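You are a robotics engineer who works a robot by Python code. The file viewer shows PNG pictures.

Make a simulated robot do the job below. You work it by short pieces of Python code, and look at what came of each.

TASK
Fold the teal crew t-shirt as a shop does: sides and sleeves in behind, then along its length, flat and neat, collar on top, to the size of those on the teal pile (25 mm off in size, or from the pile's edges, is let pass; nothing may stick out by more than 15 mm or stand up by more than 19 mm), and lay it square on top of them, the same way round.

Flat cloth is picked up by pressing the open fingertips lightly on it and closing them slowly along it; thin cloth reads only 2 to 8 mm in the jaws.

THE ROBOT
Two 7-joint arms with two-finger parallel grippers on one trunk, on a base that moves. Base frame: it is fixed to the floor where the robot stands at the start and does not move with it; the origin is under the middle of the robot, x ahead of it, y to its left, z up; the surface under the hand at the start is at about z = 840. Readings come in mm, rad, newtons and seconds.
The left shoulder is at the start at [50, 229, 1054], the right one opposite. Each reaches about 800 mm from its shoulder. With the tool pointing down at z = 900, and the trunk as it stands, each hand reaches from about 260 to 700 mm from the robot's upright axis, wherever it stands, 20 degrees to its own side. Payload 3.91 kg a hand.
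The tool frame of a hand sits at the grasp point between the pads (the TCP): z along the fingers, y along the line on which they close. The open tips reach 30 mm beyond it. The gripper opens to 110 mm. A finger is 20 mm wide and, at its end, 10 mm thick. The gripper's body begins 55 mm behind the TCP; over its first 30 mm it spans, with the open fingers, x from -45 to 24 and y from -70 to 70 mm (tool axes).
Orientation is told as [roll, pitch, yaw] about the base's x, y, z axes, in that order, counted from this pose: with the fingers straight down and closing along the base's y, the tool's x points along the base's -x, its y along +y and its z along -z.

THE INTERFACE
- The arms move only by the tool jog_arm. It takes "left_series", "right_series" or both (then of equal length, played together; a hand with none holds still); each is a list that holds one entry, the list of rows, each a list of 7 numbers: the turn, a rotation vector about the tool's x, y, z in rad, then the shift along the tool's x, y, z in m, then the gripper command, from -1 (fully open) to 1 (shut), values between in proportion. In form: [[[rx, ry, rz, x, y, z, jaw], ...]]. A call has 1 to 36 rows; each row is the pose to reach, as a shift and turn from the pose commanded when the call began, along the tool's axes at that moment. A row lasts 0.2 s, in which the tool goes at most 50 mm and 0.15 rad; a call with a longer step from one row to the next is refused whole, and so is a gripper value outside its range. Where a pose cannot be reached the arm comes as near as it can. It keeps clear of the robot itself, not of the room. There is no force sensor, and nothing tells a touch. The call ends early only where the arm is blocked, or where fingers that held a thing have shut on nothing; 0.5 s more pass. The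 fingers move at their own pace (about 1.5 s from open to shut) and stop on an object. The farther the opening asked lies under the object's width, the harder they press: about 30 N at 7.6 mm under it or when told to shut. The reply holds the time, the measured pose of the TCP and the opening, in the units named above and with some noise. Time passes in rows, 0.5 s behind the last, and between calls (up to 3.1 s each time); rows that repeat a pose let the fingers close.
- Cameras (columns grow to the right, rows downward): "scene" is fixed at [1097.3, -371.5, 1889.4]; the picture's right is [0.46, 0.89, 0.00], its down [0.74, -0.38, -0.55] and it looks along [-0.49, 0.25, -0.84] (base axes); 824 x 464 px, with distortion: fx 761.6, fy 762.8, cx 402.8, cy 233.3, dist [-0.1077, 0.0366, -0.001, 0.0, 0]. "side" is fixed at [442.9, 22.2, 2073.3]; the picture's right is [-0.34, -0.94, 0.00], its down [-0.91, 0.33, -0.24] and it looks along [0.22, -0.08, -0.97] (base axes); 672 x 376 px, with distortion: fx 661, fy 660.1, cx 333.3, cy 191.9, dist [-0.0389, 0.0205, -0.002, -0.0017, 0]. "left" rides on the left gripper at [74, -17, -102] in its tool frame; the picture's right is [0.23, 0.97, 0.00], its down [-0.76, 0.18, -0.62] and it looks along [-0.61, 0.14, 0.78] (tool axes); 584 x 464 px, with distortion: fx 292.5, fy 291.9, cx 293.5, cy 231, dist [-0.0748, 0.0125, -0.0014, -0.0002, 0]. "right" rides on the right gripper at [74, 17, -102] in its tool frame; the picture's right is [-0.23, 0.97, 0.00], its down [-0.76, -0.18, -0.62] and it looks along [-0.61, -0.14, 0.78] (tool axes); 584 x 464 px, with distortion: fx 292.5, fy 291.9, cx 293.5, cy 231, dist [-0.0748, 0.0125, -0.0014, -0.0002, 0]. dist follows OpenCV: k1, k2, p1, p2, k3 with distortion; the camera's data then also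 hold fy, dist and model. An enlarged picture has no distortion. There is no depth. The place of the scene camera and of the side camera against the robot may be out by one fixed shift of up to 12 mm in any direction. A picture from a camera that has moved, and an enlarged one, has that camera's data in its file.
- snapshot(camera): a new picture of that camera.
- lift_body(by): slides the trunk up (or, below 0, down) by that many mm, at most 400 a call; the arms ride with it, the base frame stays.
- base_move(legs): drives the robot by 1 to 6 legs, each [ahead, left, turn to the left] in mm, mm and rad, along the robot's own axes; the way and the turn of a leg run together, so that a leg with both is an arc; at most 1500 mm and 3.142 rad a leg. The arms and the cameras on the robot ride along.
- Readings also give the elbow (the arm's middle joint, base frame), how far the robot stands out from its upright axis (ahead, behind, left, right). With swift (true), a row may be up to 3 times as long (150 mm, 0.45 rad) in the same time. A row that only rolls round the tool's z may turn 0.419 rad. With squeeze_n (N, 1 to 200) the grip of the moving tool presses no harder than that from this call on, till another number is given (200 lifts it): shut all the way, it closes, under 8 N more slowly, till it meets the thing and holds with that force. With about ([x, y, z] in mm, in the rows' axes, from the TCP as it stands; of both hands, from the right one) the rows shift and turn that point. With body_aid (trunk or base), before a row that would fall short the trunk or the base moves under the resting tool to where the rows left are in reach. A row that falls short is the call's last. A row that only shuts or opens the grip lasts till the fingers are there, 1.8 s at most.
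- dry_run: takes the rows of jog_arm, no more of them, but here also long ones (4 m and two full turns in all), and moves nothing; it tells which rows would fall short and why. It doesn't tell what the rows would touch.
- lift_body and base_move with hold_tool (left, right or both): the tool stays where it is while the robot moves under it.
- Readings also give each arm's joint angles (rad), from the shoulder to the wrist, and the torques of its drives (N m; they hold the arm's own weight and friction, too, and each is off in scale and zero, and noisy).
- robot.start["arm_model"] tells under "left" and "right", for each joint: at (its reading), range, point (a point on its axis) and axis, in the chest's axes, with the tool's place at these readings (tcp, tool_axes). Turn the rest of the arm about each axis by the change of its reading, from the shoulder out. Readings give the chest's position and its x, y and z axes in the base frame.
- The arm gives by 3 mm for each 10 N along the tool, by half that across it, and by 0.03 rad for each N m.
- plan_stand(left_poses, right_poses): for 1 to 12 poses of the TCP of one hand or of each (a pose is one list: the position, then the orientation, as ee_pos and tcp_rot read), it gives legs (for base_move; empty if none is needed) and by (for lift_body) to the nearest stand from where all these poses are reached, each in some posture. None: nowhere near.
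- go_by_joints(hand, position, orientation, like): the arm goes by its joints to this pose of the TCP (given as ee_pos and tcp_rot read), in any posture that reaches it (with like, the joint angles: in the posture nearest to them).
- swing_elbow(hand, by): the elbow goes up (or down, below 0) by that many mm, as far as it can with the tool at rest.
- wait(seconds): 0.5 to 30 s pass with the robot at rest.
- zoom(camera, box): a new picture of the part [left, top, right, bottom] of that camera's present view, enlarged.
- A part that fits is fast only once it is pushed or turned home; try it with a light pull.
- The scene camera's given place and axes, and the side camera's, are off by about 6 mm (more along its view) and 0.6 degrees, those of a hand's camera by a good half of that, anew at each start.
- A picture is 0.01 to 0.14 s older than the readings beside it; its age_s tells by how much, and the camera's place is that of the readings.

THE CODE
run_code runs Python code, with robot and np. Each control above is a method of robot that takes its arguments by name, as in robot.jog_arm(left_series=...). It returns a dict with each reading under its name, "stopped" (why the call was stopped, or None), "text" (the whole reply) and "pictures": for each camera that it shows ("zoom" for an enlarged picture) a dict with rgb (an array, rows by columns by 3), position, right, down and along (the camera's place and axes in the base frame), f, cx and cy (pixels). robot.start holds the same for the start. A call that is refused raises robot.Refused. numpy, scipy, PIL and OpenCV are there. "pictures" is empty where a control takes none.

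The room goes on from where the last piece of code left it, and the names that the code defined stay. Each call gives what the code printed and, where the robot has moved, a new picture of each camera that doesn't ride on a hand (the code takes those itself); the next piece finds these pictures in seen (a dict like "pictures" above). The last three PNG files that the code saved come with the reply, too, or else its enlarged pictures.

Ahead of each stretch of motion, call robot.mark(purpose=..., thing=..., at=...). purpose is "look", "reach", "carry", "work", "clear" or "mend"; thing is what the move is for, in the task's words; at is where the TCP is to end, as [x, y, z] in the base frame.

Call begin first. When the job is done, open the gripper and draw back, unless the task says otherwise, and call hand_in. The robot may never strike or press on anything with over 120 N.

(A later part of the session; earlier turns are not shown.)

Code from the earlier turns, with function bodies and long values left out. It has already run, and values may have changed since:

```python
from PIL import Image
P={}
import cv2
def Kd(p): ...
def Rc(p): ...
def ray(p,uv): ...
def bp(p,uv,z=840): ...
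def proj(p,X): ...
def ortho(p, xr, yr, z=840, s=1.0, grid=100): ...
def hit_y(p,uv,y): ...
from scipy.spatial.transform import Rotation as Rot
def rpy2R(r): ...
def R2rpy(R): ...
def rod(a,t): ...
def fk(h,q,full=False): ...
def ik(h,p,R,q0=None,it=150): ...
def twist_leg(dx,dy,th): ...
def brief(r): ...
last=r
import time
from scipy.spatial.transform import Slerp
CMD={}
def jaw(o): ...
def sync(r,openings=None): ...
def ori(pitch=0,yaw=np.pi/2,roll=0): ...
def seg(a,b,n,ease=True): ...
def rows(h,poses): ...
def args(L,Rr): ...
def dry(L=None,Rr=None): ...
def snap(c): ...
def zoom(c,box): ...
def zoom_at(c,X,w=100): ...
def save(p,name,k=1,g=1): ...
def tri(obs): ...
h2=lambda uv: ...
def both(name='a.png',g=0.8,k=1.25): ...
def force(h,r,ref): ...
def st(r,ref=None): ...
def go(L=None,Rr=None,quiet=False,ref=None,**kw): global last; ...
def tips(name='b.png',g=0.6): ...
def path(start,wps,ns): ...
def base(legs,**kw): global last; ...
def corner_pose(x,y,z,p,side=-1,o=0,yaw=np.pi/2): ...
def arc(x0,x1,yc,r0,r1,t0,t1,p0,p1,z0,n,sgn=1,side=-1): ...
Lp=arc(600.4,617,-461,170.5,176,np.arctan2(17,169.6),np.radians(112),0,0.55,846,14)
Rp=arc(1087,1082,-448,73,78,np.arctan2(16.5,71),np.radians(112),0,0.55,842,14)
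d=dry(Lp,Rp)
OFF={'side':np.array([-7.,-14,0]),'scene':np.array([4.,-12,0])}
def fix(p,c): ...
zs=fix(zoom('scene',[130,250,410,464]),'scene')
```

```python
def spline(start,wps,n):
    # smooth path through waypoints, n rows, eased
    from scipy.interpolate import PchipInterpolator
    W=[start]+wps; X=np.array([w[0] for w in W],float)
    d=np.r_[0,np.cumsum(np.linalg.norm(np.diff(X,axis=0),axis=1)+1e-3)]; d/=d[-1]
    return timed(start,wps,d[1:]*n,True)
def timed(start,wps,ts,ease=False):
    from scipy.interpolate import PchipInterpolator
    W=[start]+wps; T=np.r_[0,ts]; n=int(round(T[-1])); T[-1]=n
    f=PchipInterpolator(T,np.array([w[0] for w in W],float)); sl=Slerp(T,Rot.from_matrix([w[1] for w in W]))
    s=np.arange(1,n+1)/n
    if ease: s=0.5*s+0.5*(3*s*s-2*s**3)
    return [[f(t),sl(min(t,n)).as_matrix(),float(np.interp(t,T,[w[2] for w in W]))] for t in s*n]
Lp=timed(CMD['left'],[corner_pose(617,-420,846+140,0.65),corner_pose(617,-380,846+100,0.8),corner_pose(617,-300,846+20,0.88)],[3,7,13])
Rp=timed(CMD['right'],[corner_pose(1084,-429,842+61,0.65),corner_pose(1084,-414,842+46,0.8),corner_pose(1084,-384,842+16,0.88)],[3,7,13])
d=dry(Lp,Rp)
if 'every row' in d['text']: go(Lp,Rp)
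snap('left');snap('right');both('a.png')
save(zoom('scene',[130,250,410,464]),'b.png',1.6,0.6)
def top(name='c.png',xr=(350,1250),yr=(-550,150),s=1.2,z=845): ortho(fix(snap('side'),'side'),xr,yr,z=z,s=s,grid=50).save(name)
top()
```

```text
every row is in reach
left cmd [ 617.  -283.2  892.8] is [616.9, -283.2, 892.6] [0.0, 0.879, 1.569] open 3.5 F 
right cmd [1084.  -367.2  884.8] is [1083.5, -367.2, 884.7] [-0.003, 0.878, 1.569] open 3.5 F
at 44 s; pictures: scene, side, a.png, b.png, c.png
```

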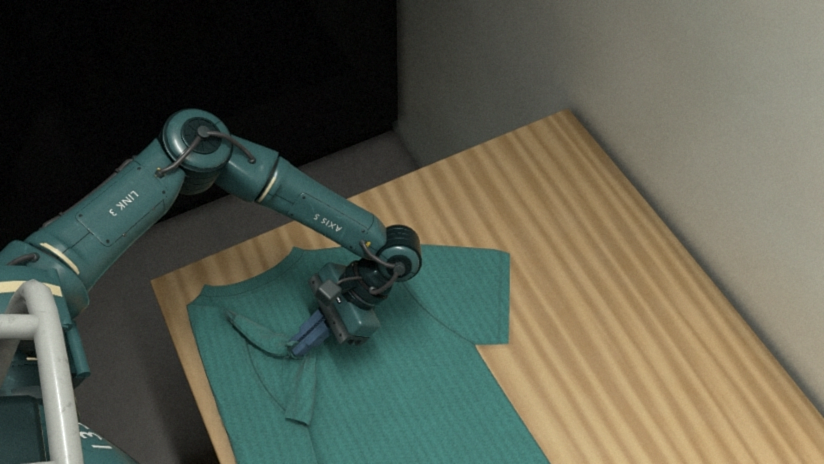

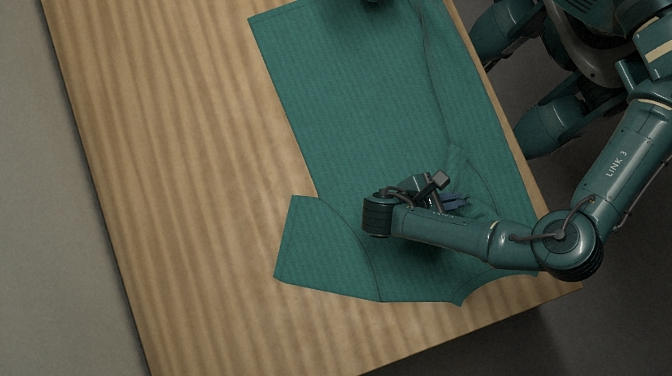

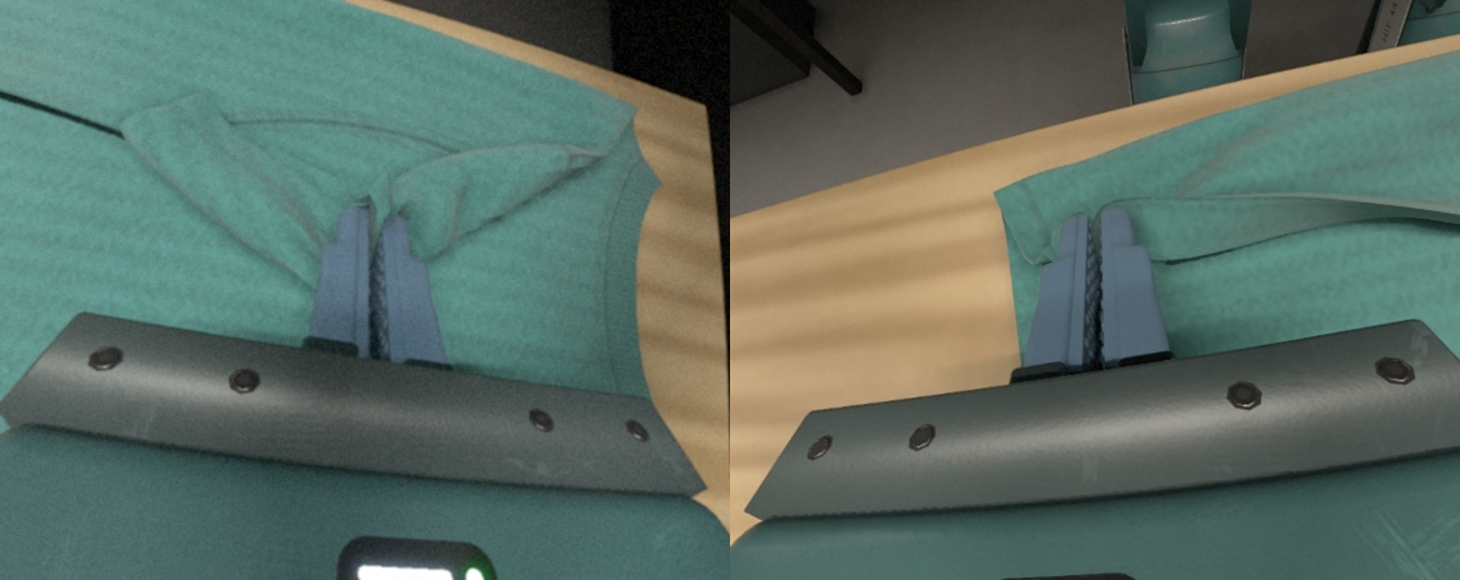

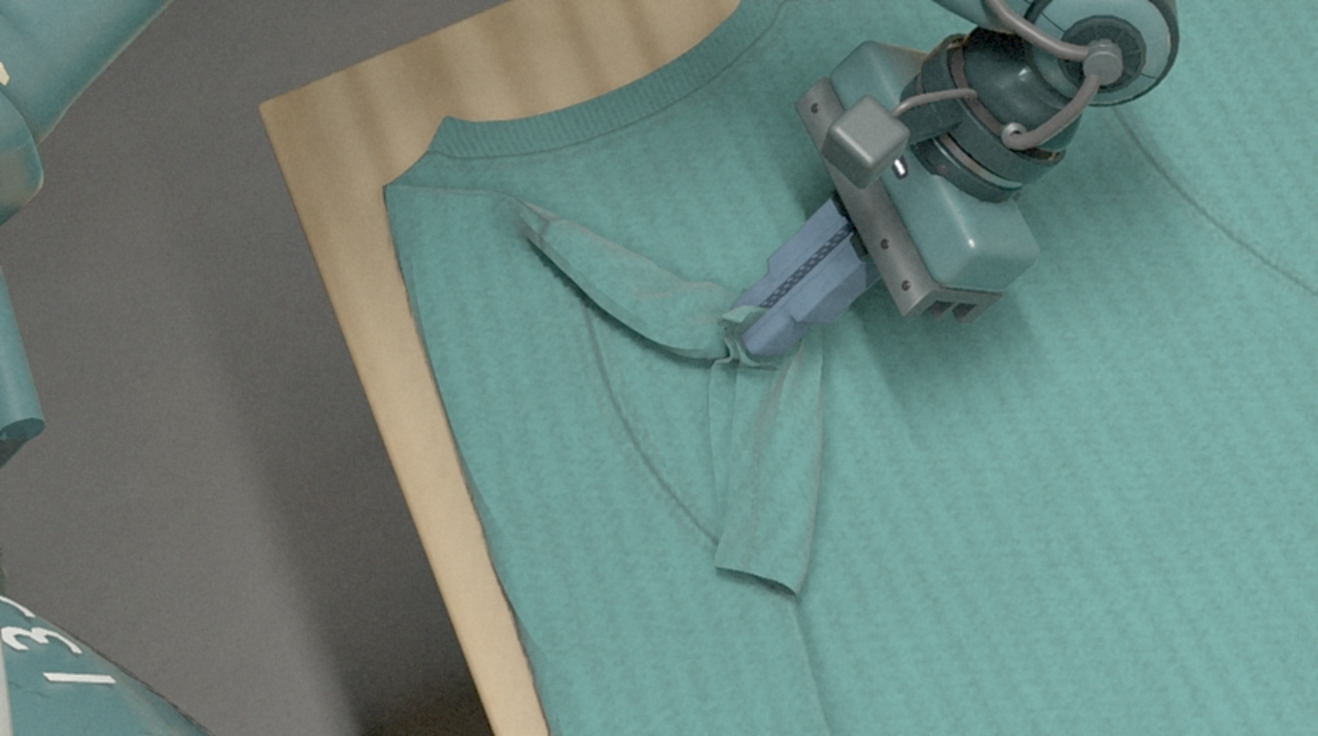

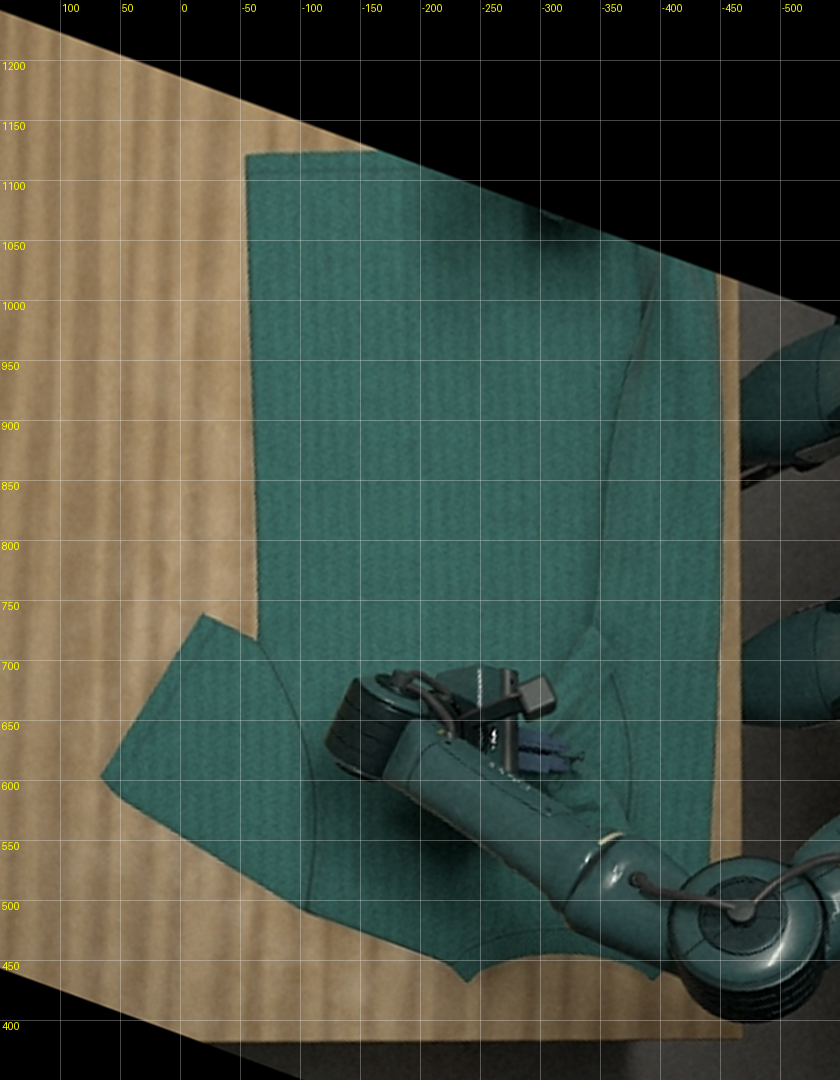

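```python
ortho(P['left'],(400,800),(-500,-220),z=845,s=2.5,grid=20).save('a.png')
ortho(P['right'],(860,1200),(-500,-260),z=841,s=3,grid=20).save('b.png')
ortho(fix(snap('scene'),'scene'),(380,780),(-500,-200),z=845,s=2.5,grid=20).save('c.png')
```

```text
at 44 s; pictures: a.png, b.png, c.png
```

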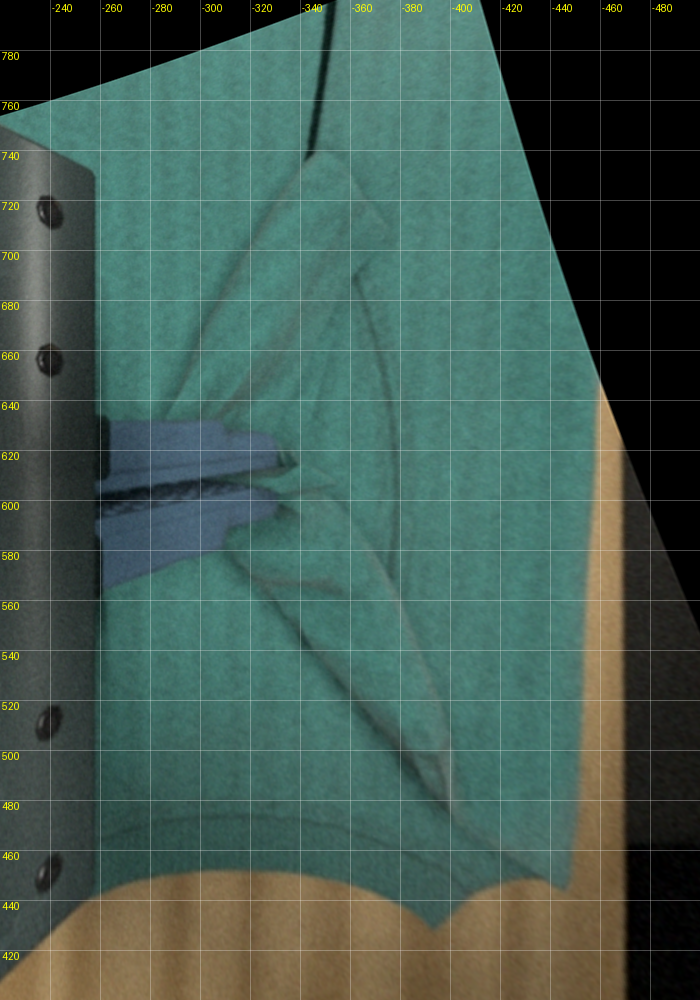

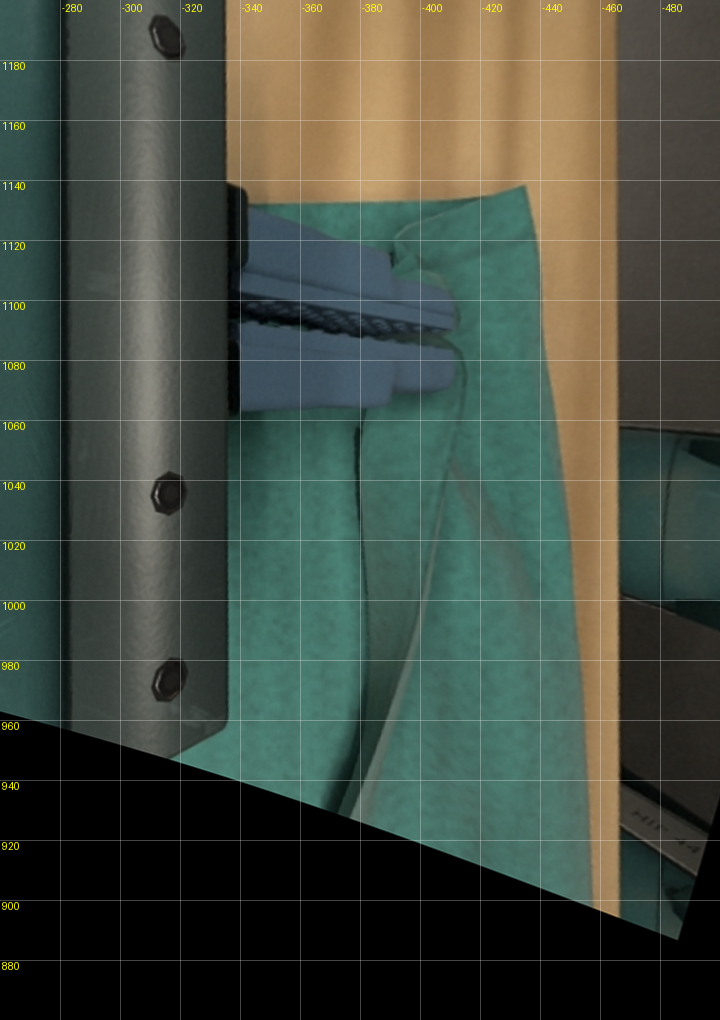

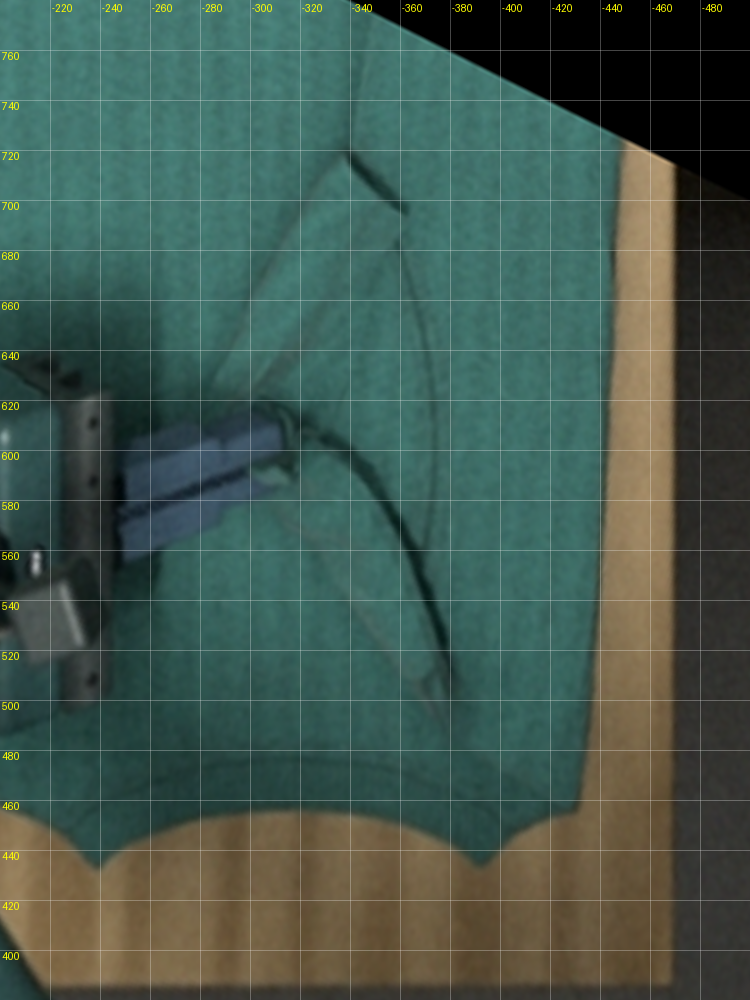

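```python
robot.mark(purpose='clear',thing='teal crew t-shirt: near flap',at=[603,-215,960])
def off(p,d,o=None,R=None): return [p[0]+np.array(d,float),p[1] if R is None else R,p[2] if o is None else o]
l0,r0=CMD['left'],CMD['right']
Lp=timed(l0,[off(l0,[-14,-10,0]),off(l0,[-14,-8,0],45),off(l0,[-14,25,10],50),off(l0,[-14,70,65],50,ori(0.6))],[3,7,10,14])
Rp=timed(r0,[off(r0,[3,-20,0]),off(r0,[3,-18,0],45),off(r0,[3,15,10],50),off(r0,[3,70,65],50,ori(0.6))],[3,7,10,14])
d=dry(Lp,Rp)
if 'every row' in d['text']: go(Lp,Rp)
snap('left');snap('right');both('a.png')
save(zoom('scene',[130,250,410,464]),'b.png',1.6,0.6)
top()
```

```text
every row is in reach
left cmd [ 603.  -213.2  957.8] is [603.0, -212.7, 957.9] [0.002, 0.6, 1.572] open 50.6 F 
right cmd [1087.  -297.2  949.8] is [1087.2, -297.4, 950.5] [-0.005, 0.598, 1.565] open 48.5 F
at 57 s; pictures: scene, side, a.png, b.png, c.png
```

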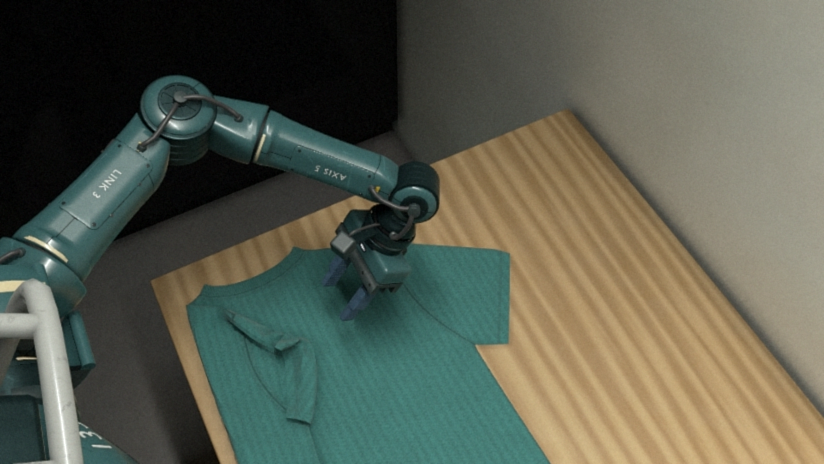

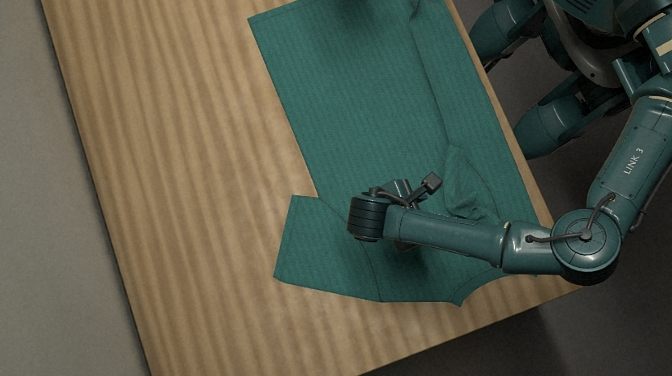

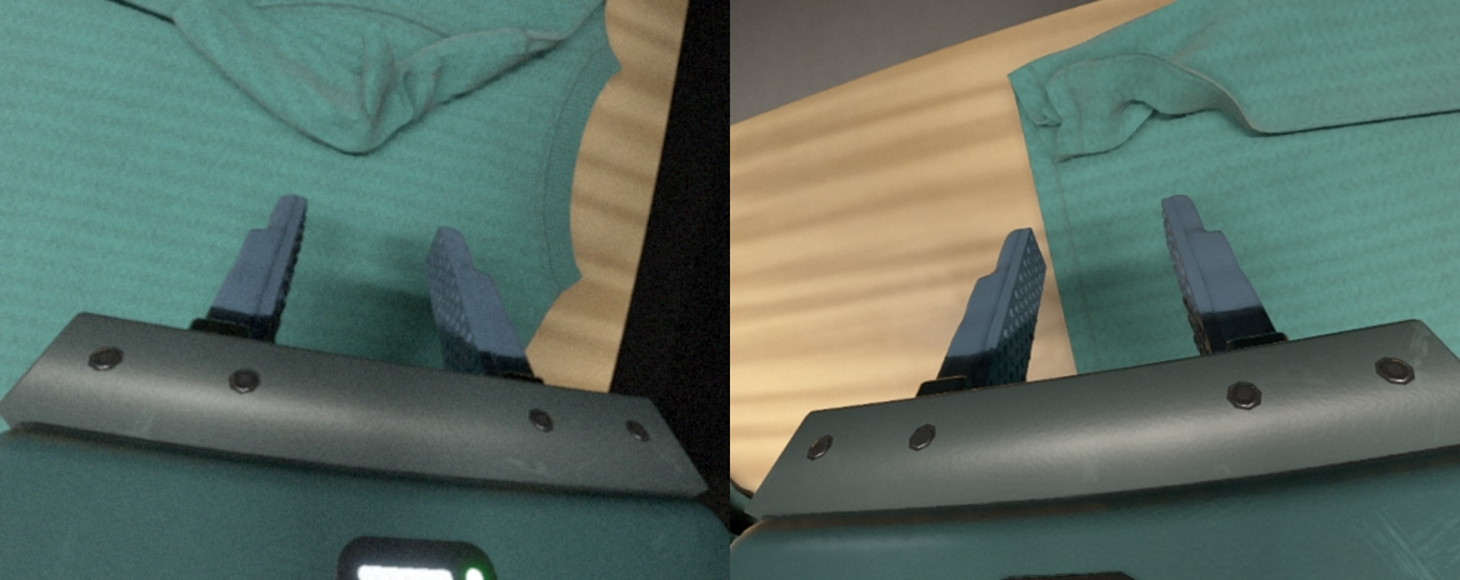

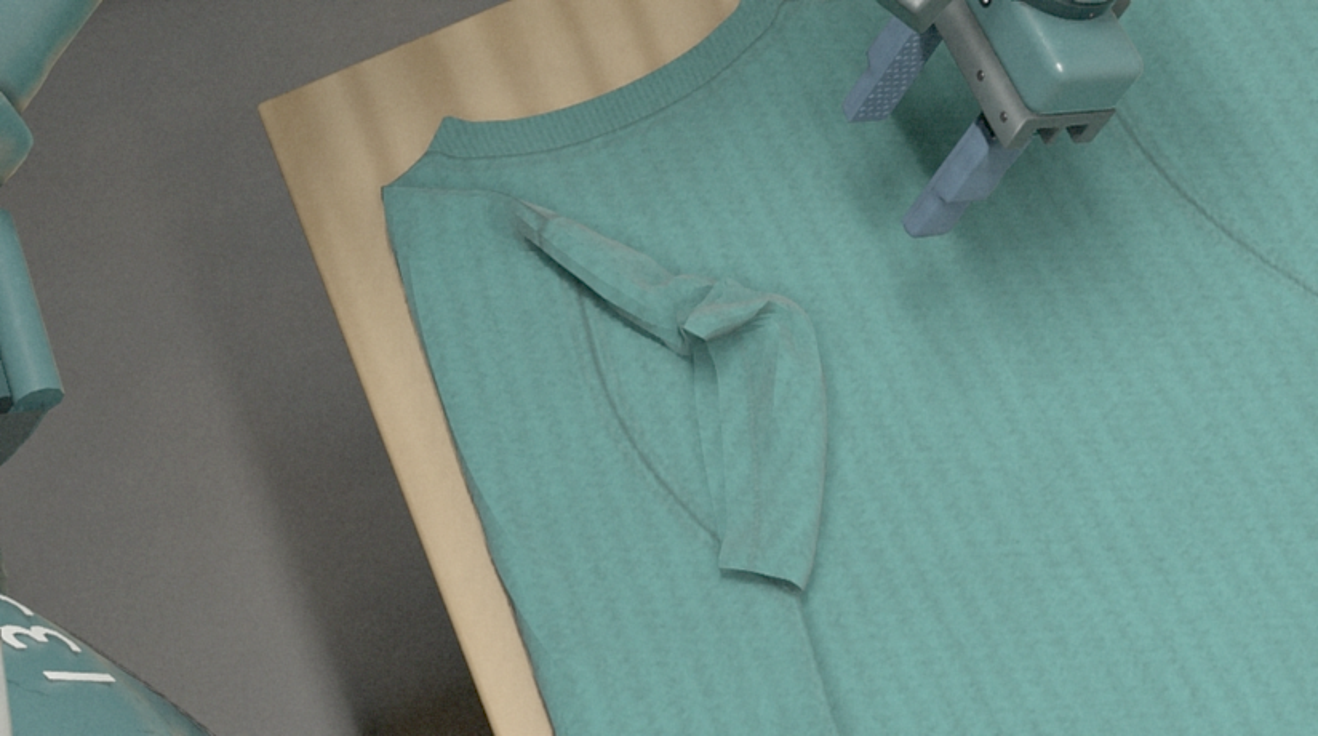

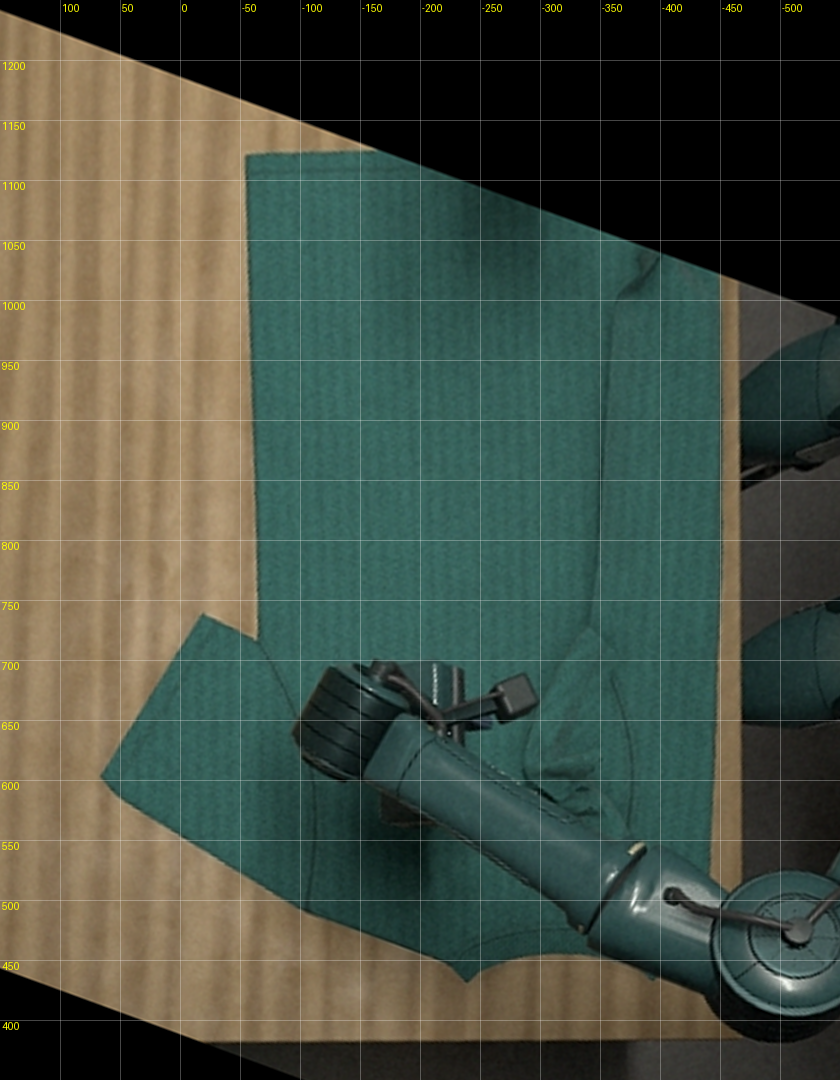

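```python
ZL=zoom('left',[130,0,490,200]); save(ZL,'a.png',2,0.7)
ZR=zoom('right',[190,0,470,180]); save(ZR,'b.png',2,0.7)
ZS=fix(zoom('scene',[200,290,360,440]),'scene'); ZD=fix(zoom('side',[410,130,530,240]),'side')
save({'rgb':np.hstack([ZS['rgb'][:376],ZD['rgb'][:376]])},'c.png',1,0.6)
print(ZS['rgb'].shape,ZD['rgb'].shape)
```

```text
(460, 824, 3) (378, 672, 3)
at 57 s; pictures: a.png, b.png, c.png
```

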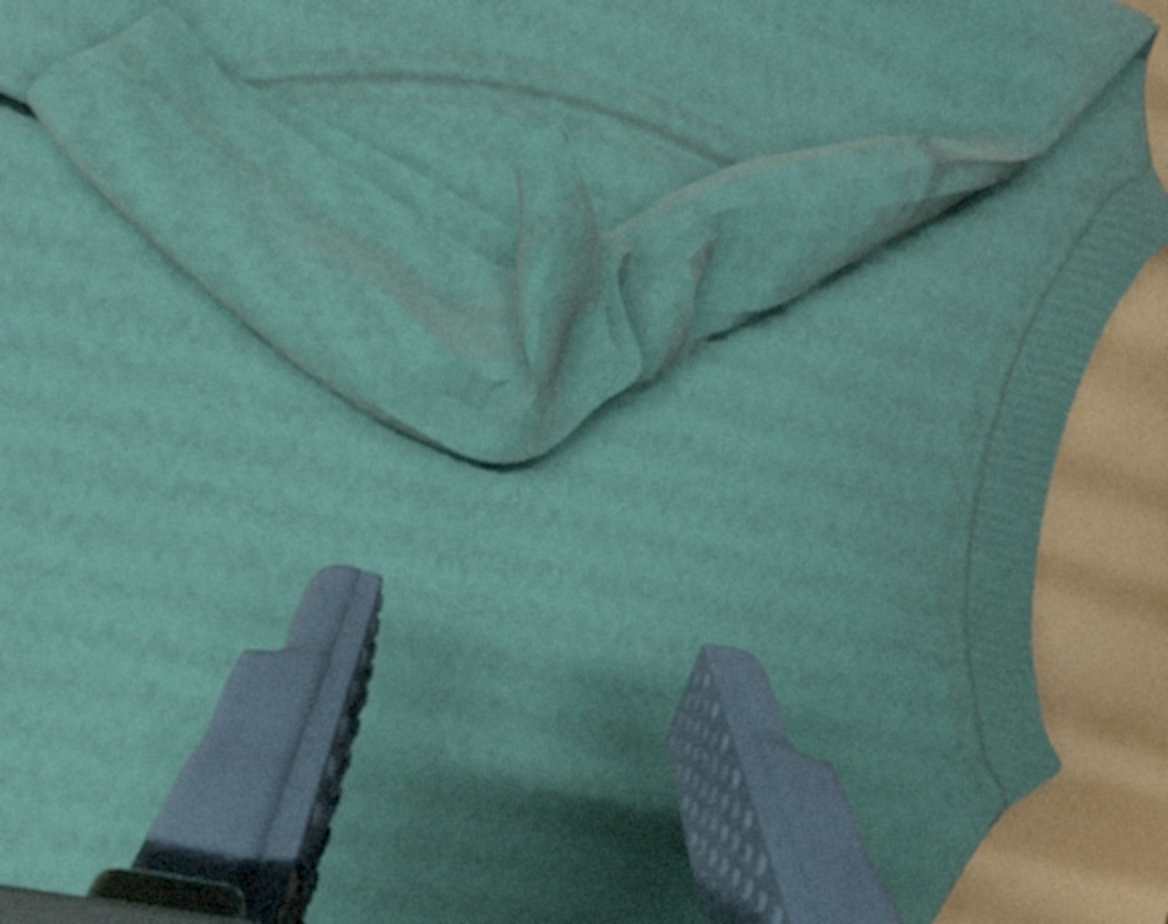

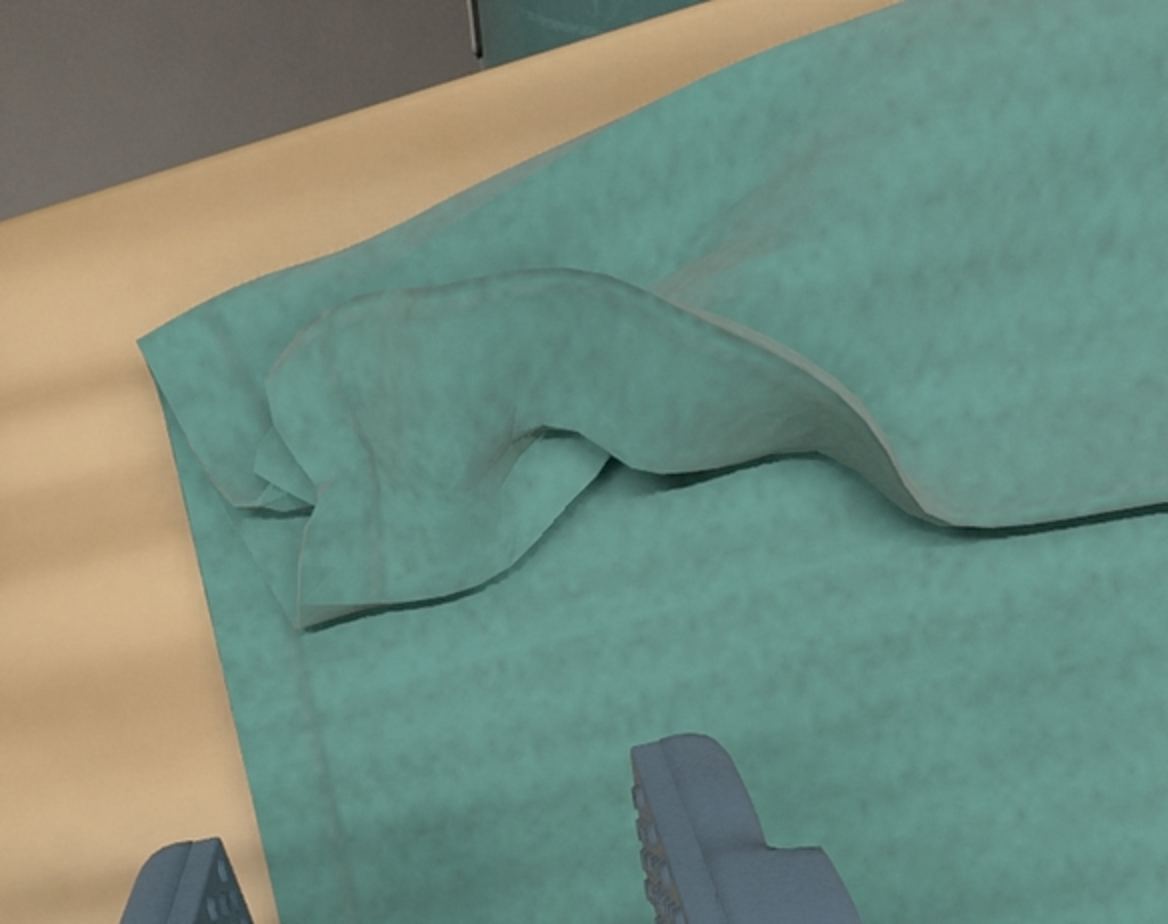

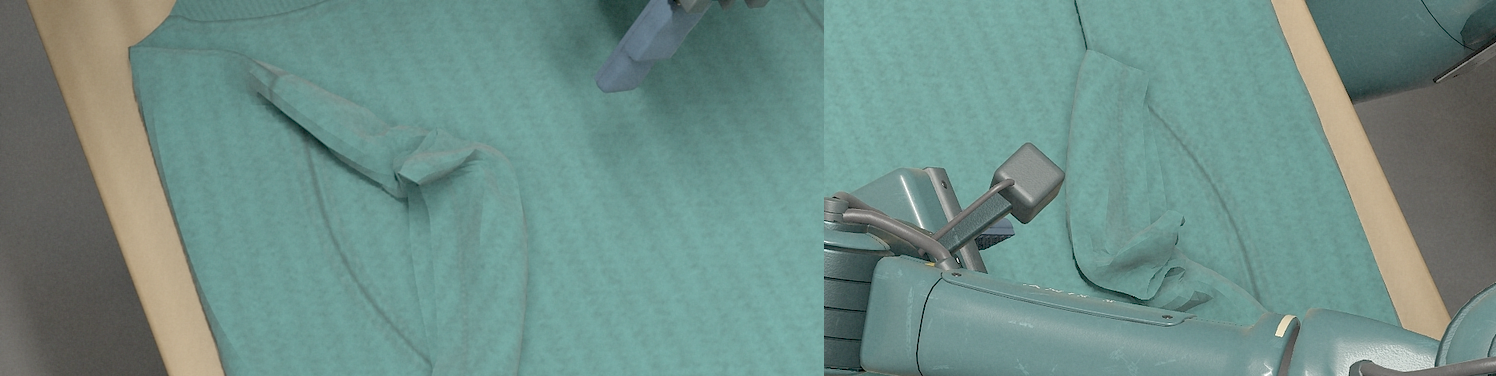

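```python
print('tip',tri([(ZL,h2((560,130))),(ZS,(396,176)),(ZD,(359,216))]),tri([(ZS,(396,176)),(ZD,(359,216))]))
print('lower corner',tri([(ZL,h2((158,8))),(ZD,(322,72))]))
print('armpit',tri([(ZL,h2((30,100))),(ZD,(263,51))]))
print('shoulder crease',tri([(ZL,h2((1157,27))),(ZS,(129,48))]))
print('seam shoulder',tri([(ZL,h2((925,138))),(ZS,(257,88))]))
def enh(I,clip=3):
    a=np.array(I); l=cv2.cvtColor(a,cv2.COLOR_RGB2LAB); l[...,0]=cv2.createCLAHE(clip,(4,4)).apply(cv2.GaussianBlur(l[...,0],(0,0),1)); return Image.fromarray(cv2.cvtColor(l,cv2.COLOR_LAB2RGB))
enh(ortho(ZL,(420,760),(-460,-240),z=855,s=3,grid=20)).save('a.png')
enh(ortho(ZR,(940,1160),(-480,-300),z=850,s=4,grid=20)).save('b.png')
z=zoom('scene',[255,315,325,375]); enh(Image.fromarray(z['rgb'])).resize((1236,690)).save('c.png')
```

```text
tip (array([ 611.7, -337.6,  897.7]), [0.8, 0.3, 0.9]) (array([ 611.4, -337.5,  896.2]), [0.3, 0.3])
lower corner (array([ 699.4, -357.5,  870.3]), [1.0, 1.0])
armpit (array([ 721. , -330.5,  873. ]), [0.7, 0.7])
shoulder crease (array([ 464.3, -429.6,  860.5]), [1.4, 1.4])
seam shoulder (array([ 522.4, -379.9,  869.3]), [0.3, 0.3])
at 57 s; pictures: a.png, b.png, c.png
```

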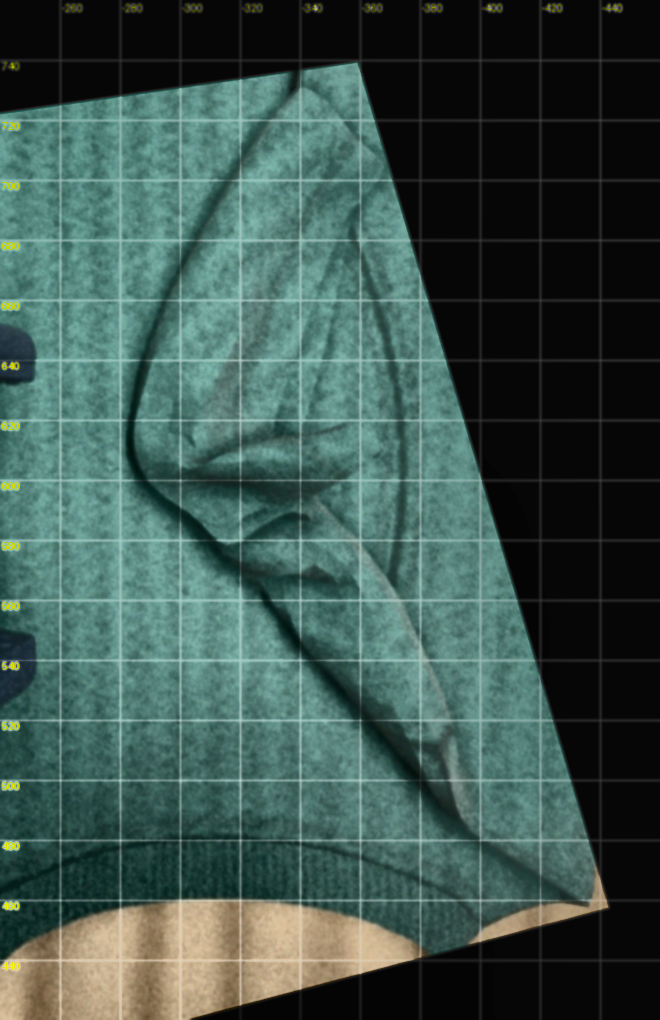

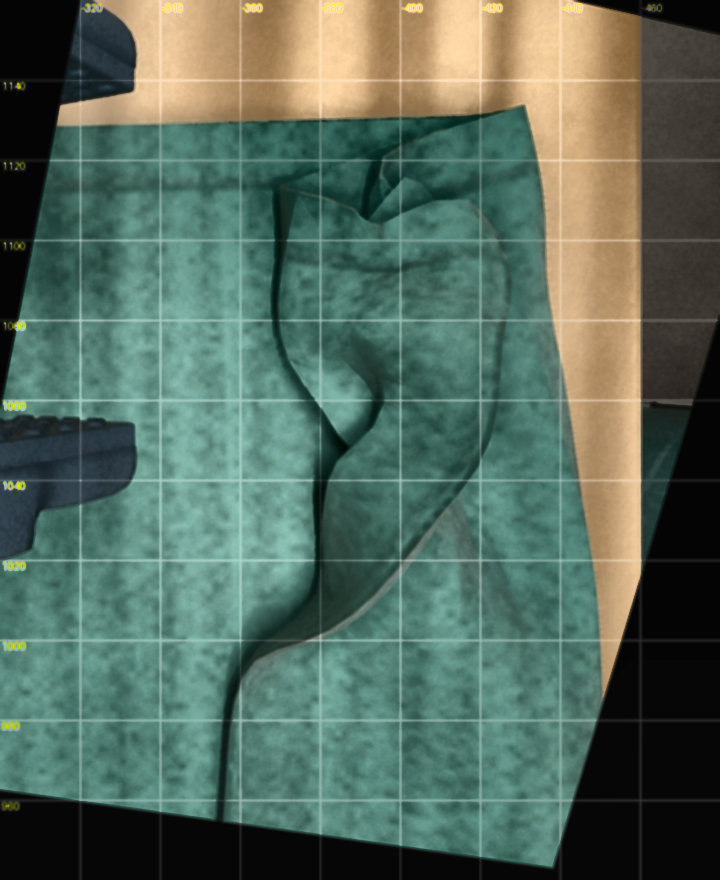

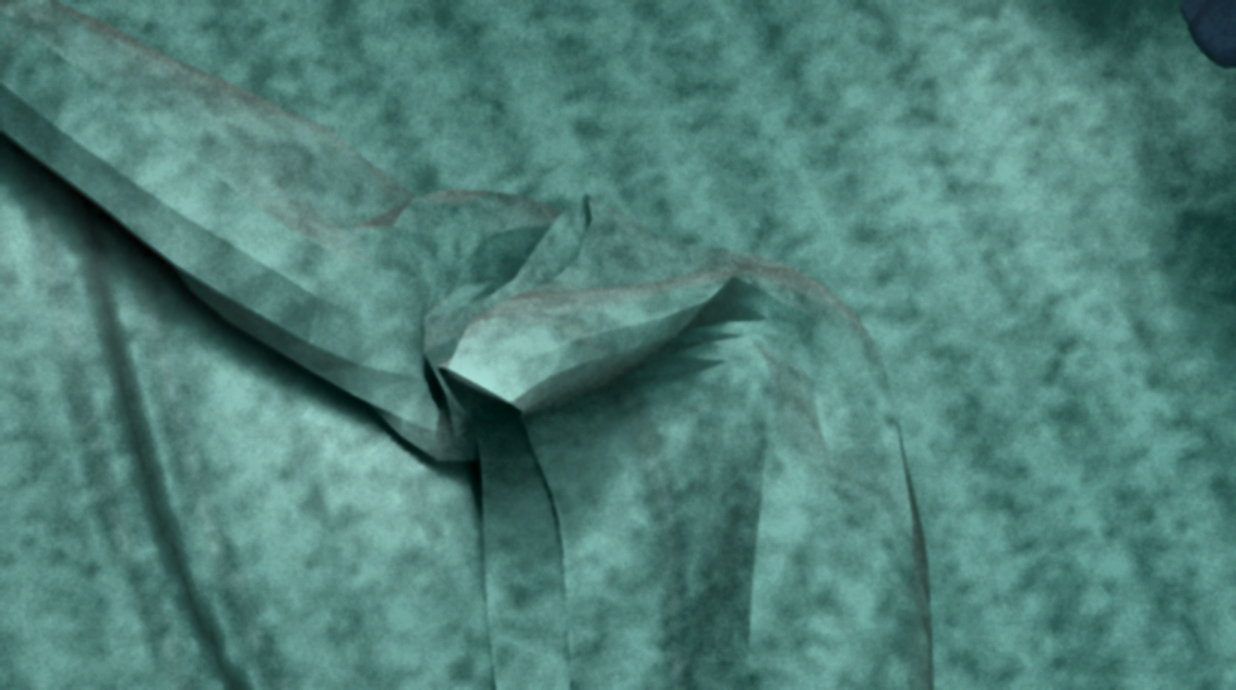

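```python
def mosaic(c,k=3,box=None):
    p=snap(c); hh,ww=p['rgb'].shape[:2]
    if box is None: box=[0,0,ww,hh]
    box=[max(box[0],0),max(box[1],0),min(box[2],ww),min(box[3],hh)]
    tw,th=ww/k,hh/k
    nx=max(1,int(np.ceil((box[2]-box[0]-tw)/(tw*0.88)))+1); ny=max(1,int(np.ceil((box[3]-box[1]-th)/(th*0.88)))+1)
    tiles=[]
    for u in np.linspace(box[0],max(box[0],box[2]-tw),nx):
        for v in np.linspace(box[1],max(box[1],box[3]-th),ny):
            u=min(u,ww-tw); v=min(v,hh-th)
            tiles.append(zoom(c,[u,v,u+tw,v+th]))
    f=p['f']*k
    ext=np.array([[-t['cx']/t['f'],-t['cy']/t['f'],(t['rgb'].shape[1]-t['cx'])/t['f'],(t['rgb'].shape[0]-t['cy'])/t['f']] for t in tiles])
    cx,cy=-ext[:,0].min()*f,-ext[:,1].min()*f; W,Hh=int(ext[:,2].max()*f+cx),int(ext[:,3].max()*f+cy)
    acc=np.zeros((Hh,W,3),np.float32); wt=np.zeros((Hh,W),np.float32)
    for t in tiles:
        s=f/t['f']; M=np.array([[s,0,cx-s*t['cx']],[0,s,cy-s*t['cy']]]); a,b=t['rgb'].shape[:2]
        w=np.minimum.outer(np.minimum(np.arange(a),np.arange(a)[::-1]),np.minimum(np.arange(b),np.arange(b)[::-1])).astype(np.float32).clip(0,30)
        w=cv2.warpAffine(w,M,(W,Hh)); acc+=cv2.warpAffine(t['rgb'].astype(np.float32),M,(W,Hh))*w[...,None]; wt+=w
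    out={k_:p[k_] for k_ in ['position','right','down','along']}
    out.update(rgb=(acc/np.maximum(wt,1e-3)[...,None]).clip(0,255).astype(np.uint8),f=f,cx=cx,cy=cy,cam=c)
    return out
t0=time.time()
M={'scene':mosaic('scene',3,[120,200,600,464]),'side':mosaic('side',3,[220,0,600,330]),'left':mosaic('left',2,[0,0,584,300]),'right':mosaic('right',2,[0,0,584,300])}
print(time.time()-t0,{k:v['rgb'].shape for k,v in M.items()})
def gray(p,xr,yr,z,s):
    a=np.array(ortho(p,xr,yr,z=z,s=s,grid=0)).astype(np.float32); g=a.mean(2)
    return (cv2.GaussianBlur(g,(0,0),0.8*s)-cv2.GaussianBlur(g,(0,0),4*s))/(cv2.GaussianBlur(g,(0,0),4*s)+8)
xr,yr=(400,1140),(-480,80)
ims=[gray(fix(M[c],c) if c in OFF else M[c],xr,yr,844,1) for c in ['scene','side','left','right']]
Image.fromarray((np.hstack(ims[:2])*2000+128).clip(0,255).astype(np.uint8)).save('a.png')
Image.fromarray((np.hstack(ims[2:])*2000+128).clip(0,255).astype(np.uint8)).save('b.png')
```

```text
10.231950998306274 {'scene': (809, 1487, 3), 'side': (1002, 1149, 3), 'left': (661, 1295, 3), 'right': (661, 1295, 3)}
at 57 s; pictures: a.png, b.png
```

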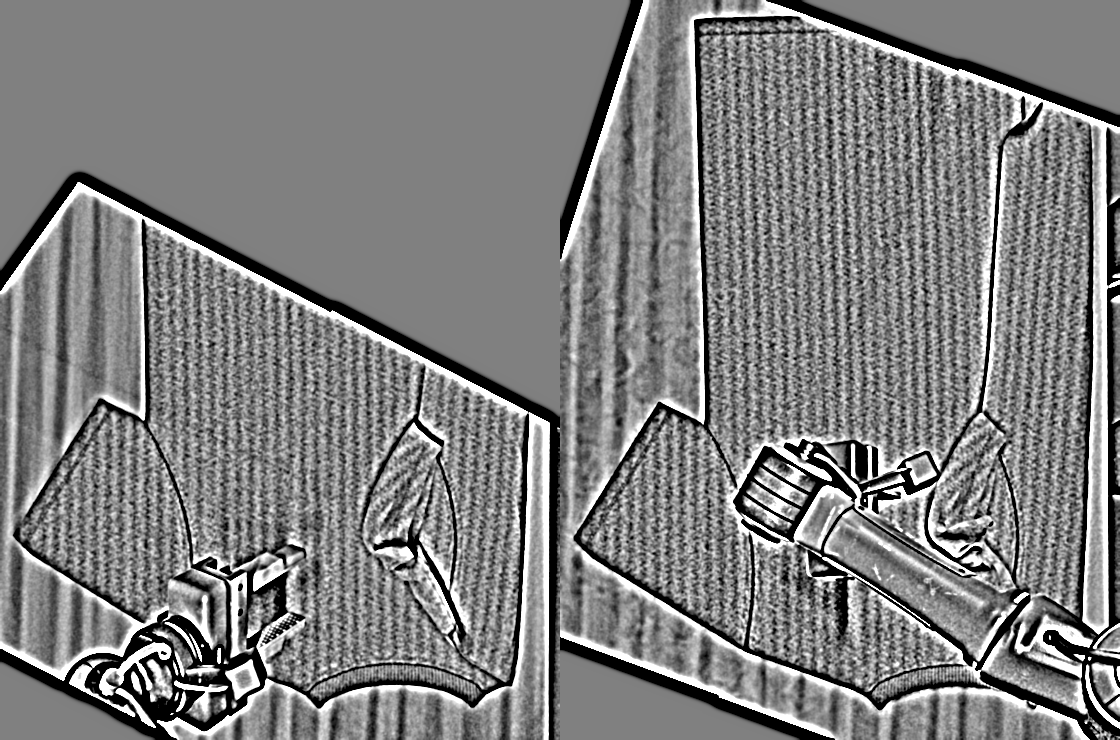

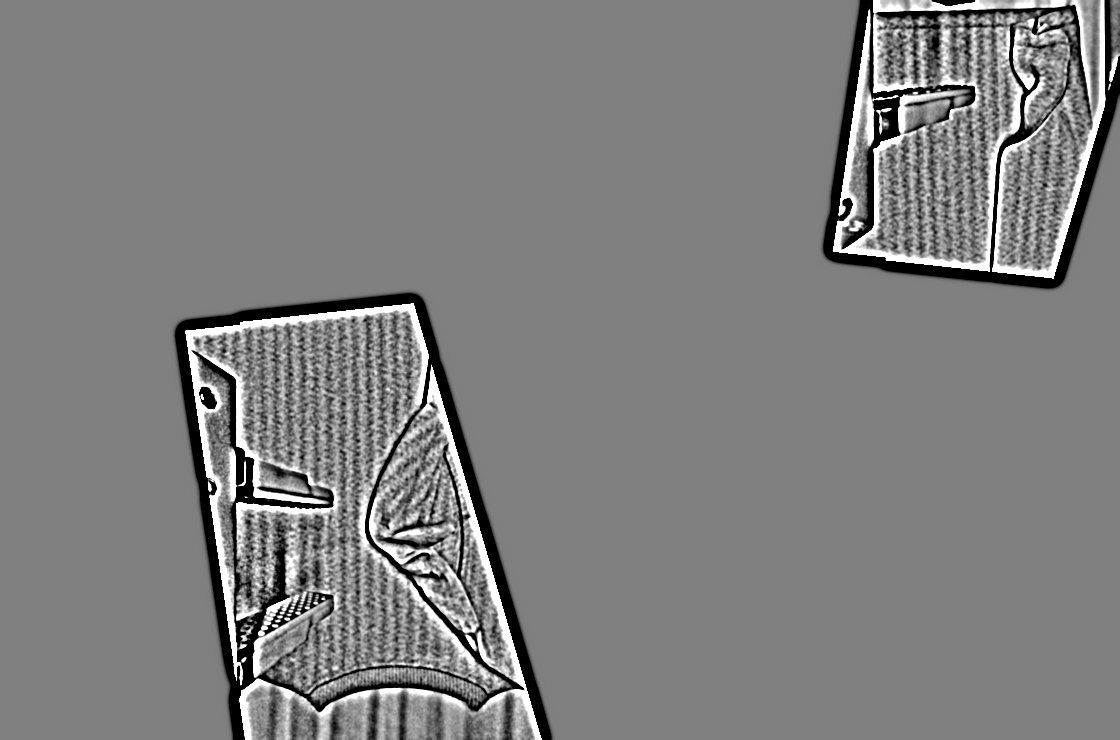

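```python
def match(pa,pb,pts,za=844,zb=844,s=2,hw=18,sr=8):
    out=[]
    for x,y in pts:
        A=gray(pa,(x-hw-10,x+hw+10),(y-hw-10,y+hw+10),za,s)[10*s:-10*s,10*s:-10*s]
        w=hw+sr+10; B=gray(pb,(x-w,x+w),(y-w,y+w),zb,s)[10*s:-10*s,10*s:-10*s]
        if A.std()<1e-4 or B.std()<1e-4 or A.std()>0.08: continue
        C=cv2.matchTemplate(B,A,cv2.TM_CCOEFF_NORMED); i,j=np.unravel_index(C.argmax(),C.shape)
        if C.max()<0.55 or min(i,j)==0 or i==C.shape[0]-1 or j==C.shape[1]-1: continue
        di=0.5*(C[i-1,j]-C[i+1,j])/(C[i-1,j]-2*C[i,j]+C[i+1,j]); dj=0.5*(C[i,j-1]-C[i,j+1])/(C[i,j-1]-2*C[i,j]+C[i,j+1])
        dx,dy=-((i+di)/s-sr),-((j+dj)/s-sr)
        out.append((proj(pa,[x,y,za])[0],proj(pb,[x+dx,y+dy,zb])[0],(x,y,round(dx,1),round(dy,1),round(float(C.max()),2))))
    return out
flat=[(x,y) for x in range(480,1120,35) for y in range(-320,40,35) if not (y<-262 and 480<x<745) and not (y>-85 and x>720) and not (y>-110 and x<560)]
F={c:(fix(M[c],c) if c in OFF else M[c]) for c in M}
ZZ={'scene':844,'side':844,'left':844,'right':839.5}
MT={}
for a,b in [('side','scene'),('left','side'),('left','scene'),('right','side')]:
    MT[a,b]=match(F[a],F[b],flat,ZZ[a],ZZ[b]); print(a,b,len(MT[a,b]),[m[2] for m in MT[a,b]][::max(1,len(MT[a,b])//10)])
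```

```text
side scene 41 [(480, -285, np.float64(1.2), np.float64(1.2), 0.84), (585, -75, np.float64(0.9), np.float64(1.3), 0.88), (620, -75, np.float64(0.9), np.float64(1.2), 0.74), (655, -75, np.float64(1.1), np.float64(0.9), 0.87), (690, -75, np.float64(1.0), np.float64(0.6), 0.97), (725, -250, np.float64(0.4), np.float64(0.1), 0.95), (725, -110, np.float64(1.0), np.float64(0.3), 0.9), (760, -215, np.float64(0.5), np.float64(-0.1), 0.93), (795, -250, np.float64(0.4), np.float64(-0.3), 0.93), (795, -110, np.float64(1.0), np.float64(-0.1), 0.9), (865, -110, np.float64(1.0), np.float64(-0.5), 0.94)]
left side 16 [(480, -285, np.float64(1.4), np.float64(-0.0), 0.87), (480, -250, np.float64(2.5), np.float64(-0.7), 0.86), (480, -215, np.float64(1.5), np.float64(-1.8), 0.58), (725, -250, np.float64(-3.5), np.float64(-0.1), 0.94), (725, -215, np.float64(-3.6), np.float64(-0.9), 0.92), (725, -180, np.float64(-3.5), np.float64(-1.5), 0.85), (760, -320, np.float64(-4.2), np.float64(1.8), 0.91), (760, -285, np.float64(-4.2), np.float64(0.8), 0.93), (760, -250, np.float64(-4.2), np.float64(-0.0), 0.93), (760, -215, np.float64(-4.2), np.float64(-0.8), 0.92), (760, -180, np.float64(-4.3), np.float64(-1.4), 0.85), (795, -320, np.float64(-4.9), np.float64(1.9), 0.65), (795, -285, np.float64(-4.9), np.float64(1.0), 0.93), (795, -250, np.float64(-4.9), np.float64(0.1), 0.94), (795, -215, np.float64(-4.7), np.float64(-0.7), 0.92), (795, -180, np.float64(-4.7), np.float64(-1.2), 0.84)]
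left scene 18 [(480, -320, np.float64(2.5), np.float64(1.7), 0.92), (480, -285, np.float64(2.5), np.float64(1.3), 0.92), (480, -250, np.float64(2.5), np.float64(1.1), 0.89), (515, -250, np.float64(1.6), np.float64(0.8), 0.6), (585, -250, np.float64(-0.2), np.float64(0.4), 0.89), (690, -250, np.float64(-2.5), np.float64(0.2), 0.95), (690, -215, np.float64(-2.3), np.float64(-0.5), 0.83), (725, -250, np.float64(-3.1), np.float64(0.1), 0.94), (725, -215, np.float64(-3.1), np.float64(-0.7), 0.93), (725, -180, np.float64(-2.9), np.float64(-1.3), 0.88), (760, -320, np.float64(-4.1), np.float64(1.8), 0.86), (760, -285, np.float64(-4.0), np.float64(0.6), 0.95), (760, -250, np.float64(-3.8), np.float64(-0.2), 0.93), (760, -215, np.float64(-3.7), np.float64(-0.8), 0.93), (760, -180, np.float64(-3.6), np.float64(-1.4), 0.89), (795, -250, np.float64(-4.5), np.float64(-0.2), 0.92), (795, -215, np.float64(-4.3), np.float64(-0.9), 0.92), (795, -180, np.float64(-4.0), np.float64(-1.4), 0.86)]
right side 7 [(900, -320, np.float64(4.6), np.float64(-1.9), 0.91), (900, -285, np.float64(4.6), np.float64(-3.0), 0.94), (935, -320, np.float64(3.6), np.float64(-1.8), 0.91), (935, -285, np.float64(3.6), np.float64(-3.0), 0.92), (970, -320, np.float64(2.4), np.float64(-1.7), 0.91), (970, -285, np.float64(2.4), np.float64(-2.9), 0.91), (1005, -320, np.float64(1.2), np.float64(-1.5), 0.71)]
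at 57 s; pictures: none, as the robot has not moved
```

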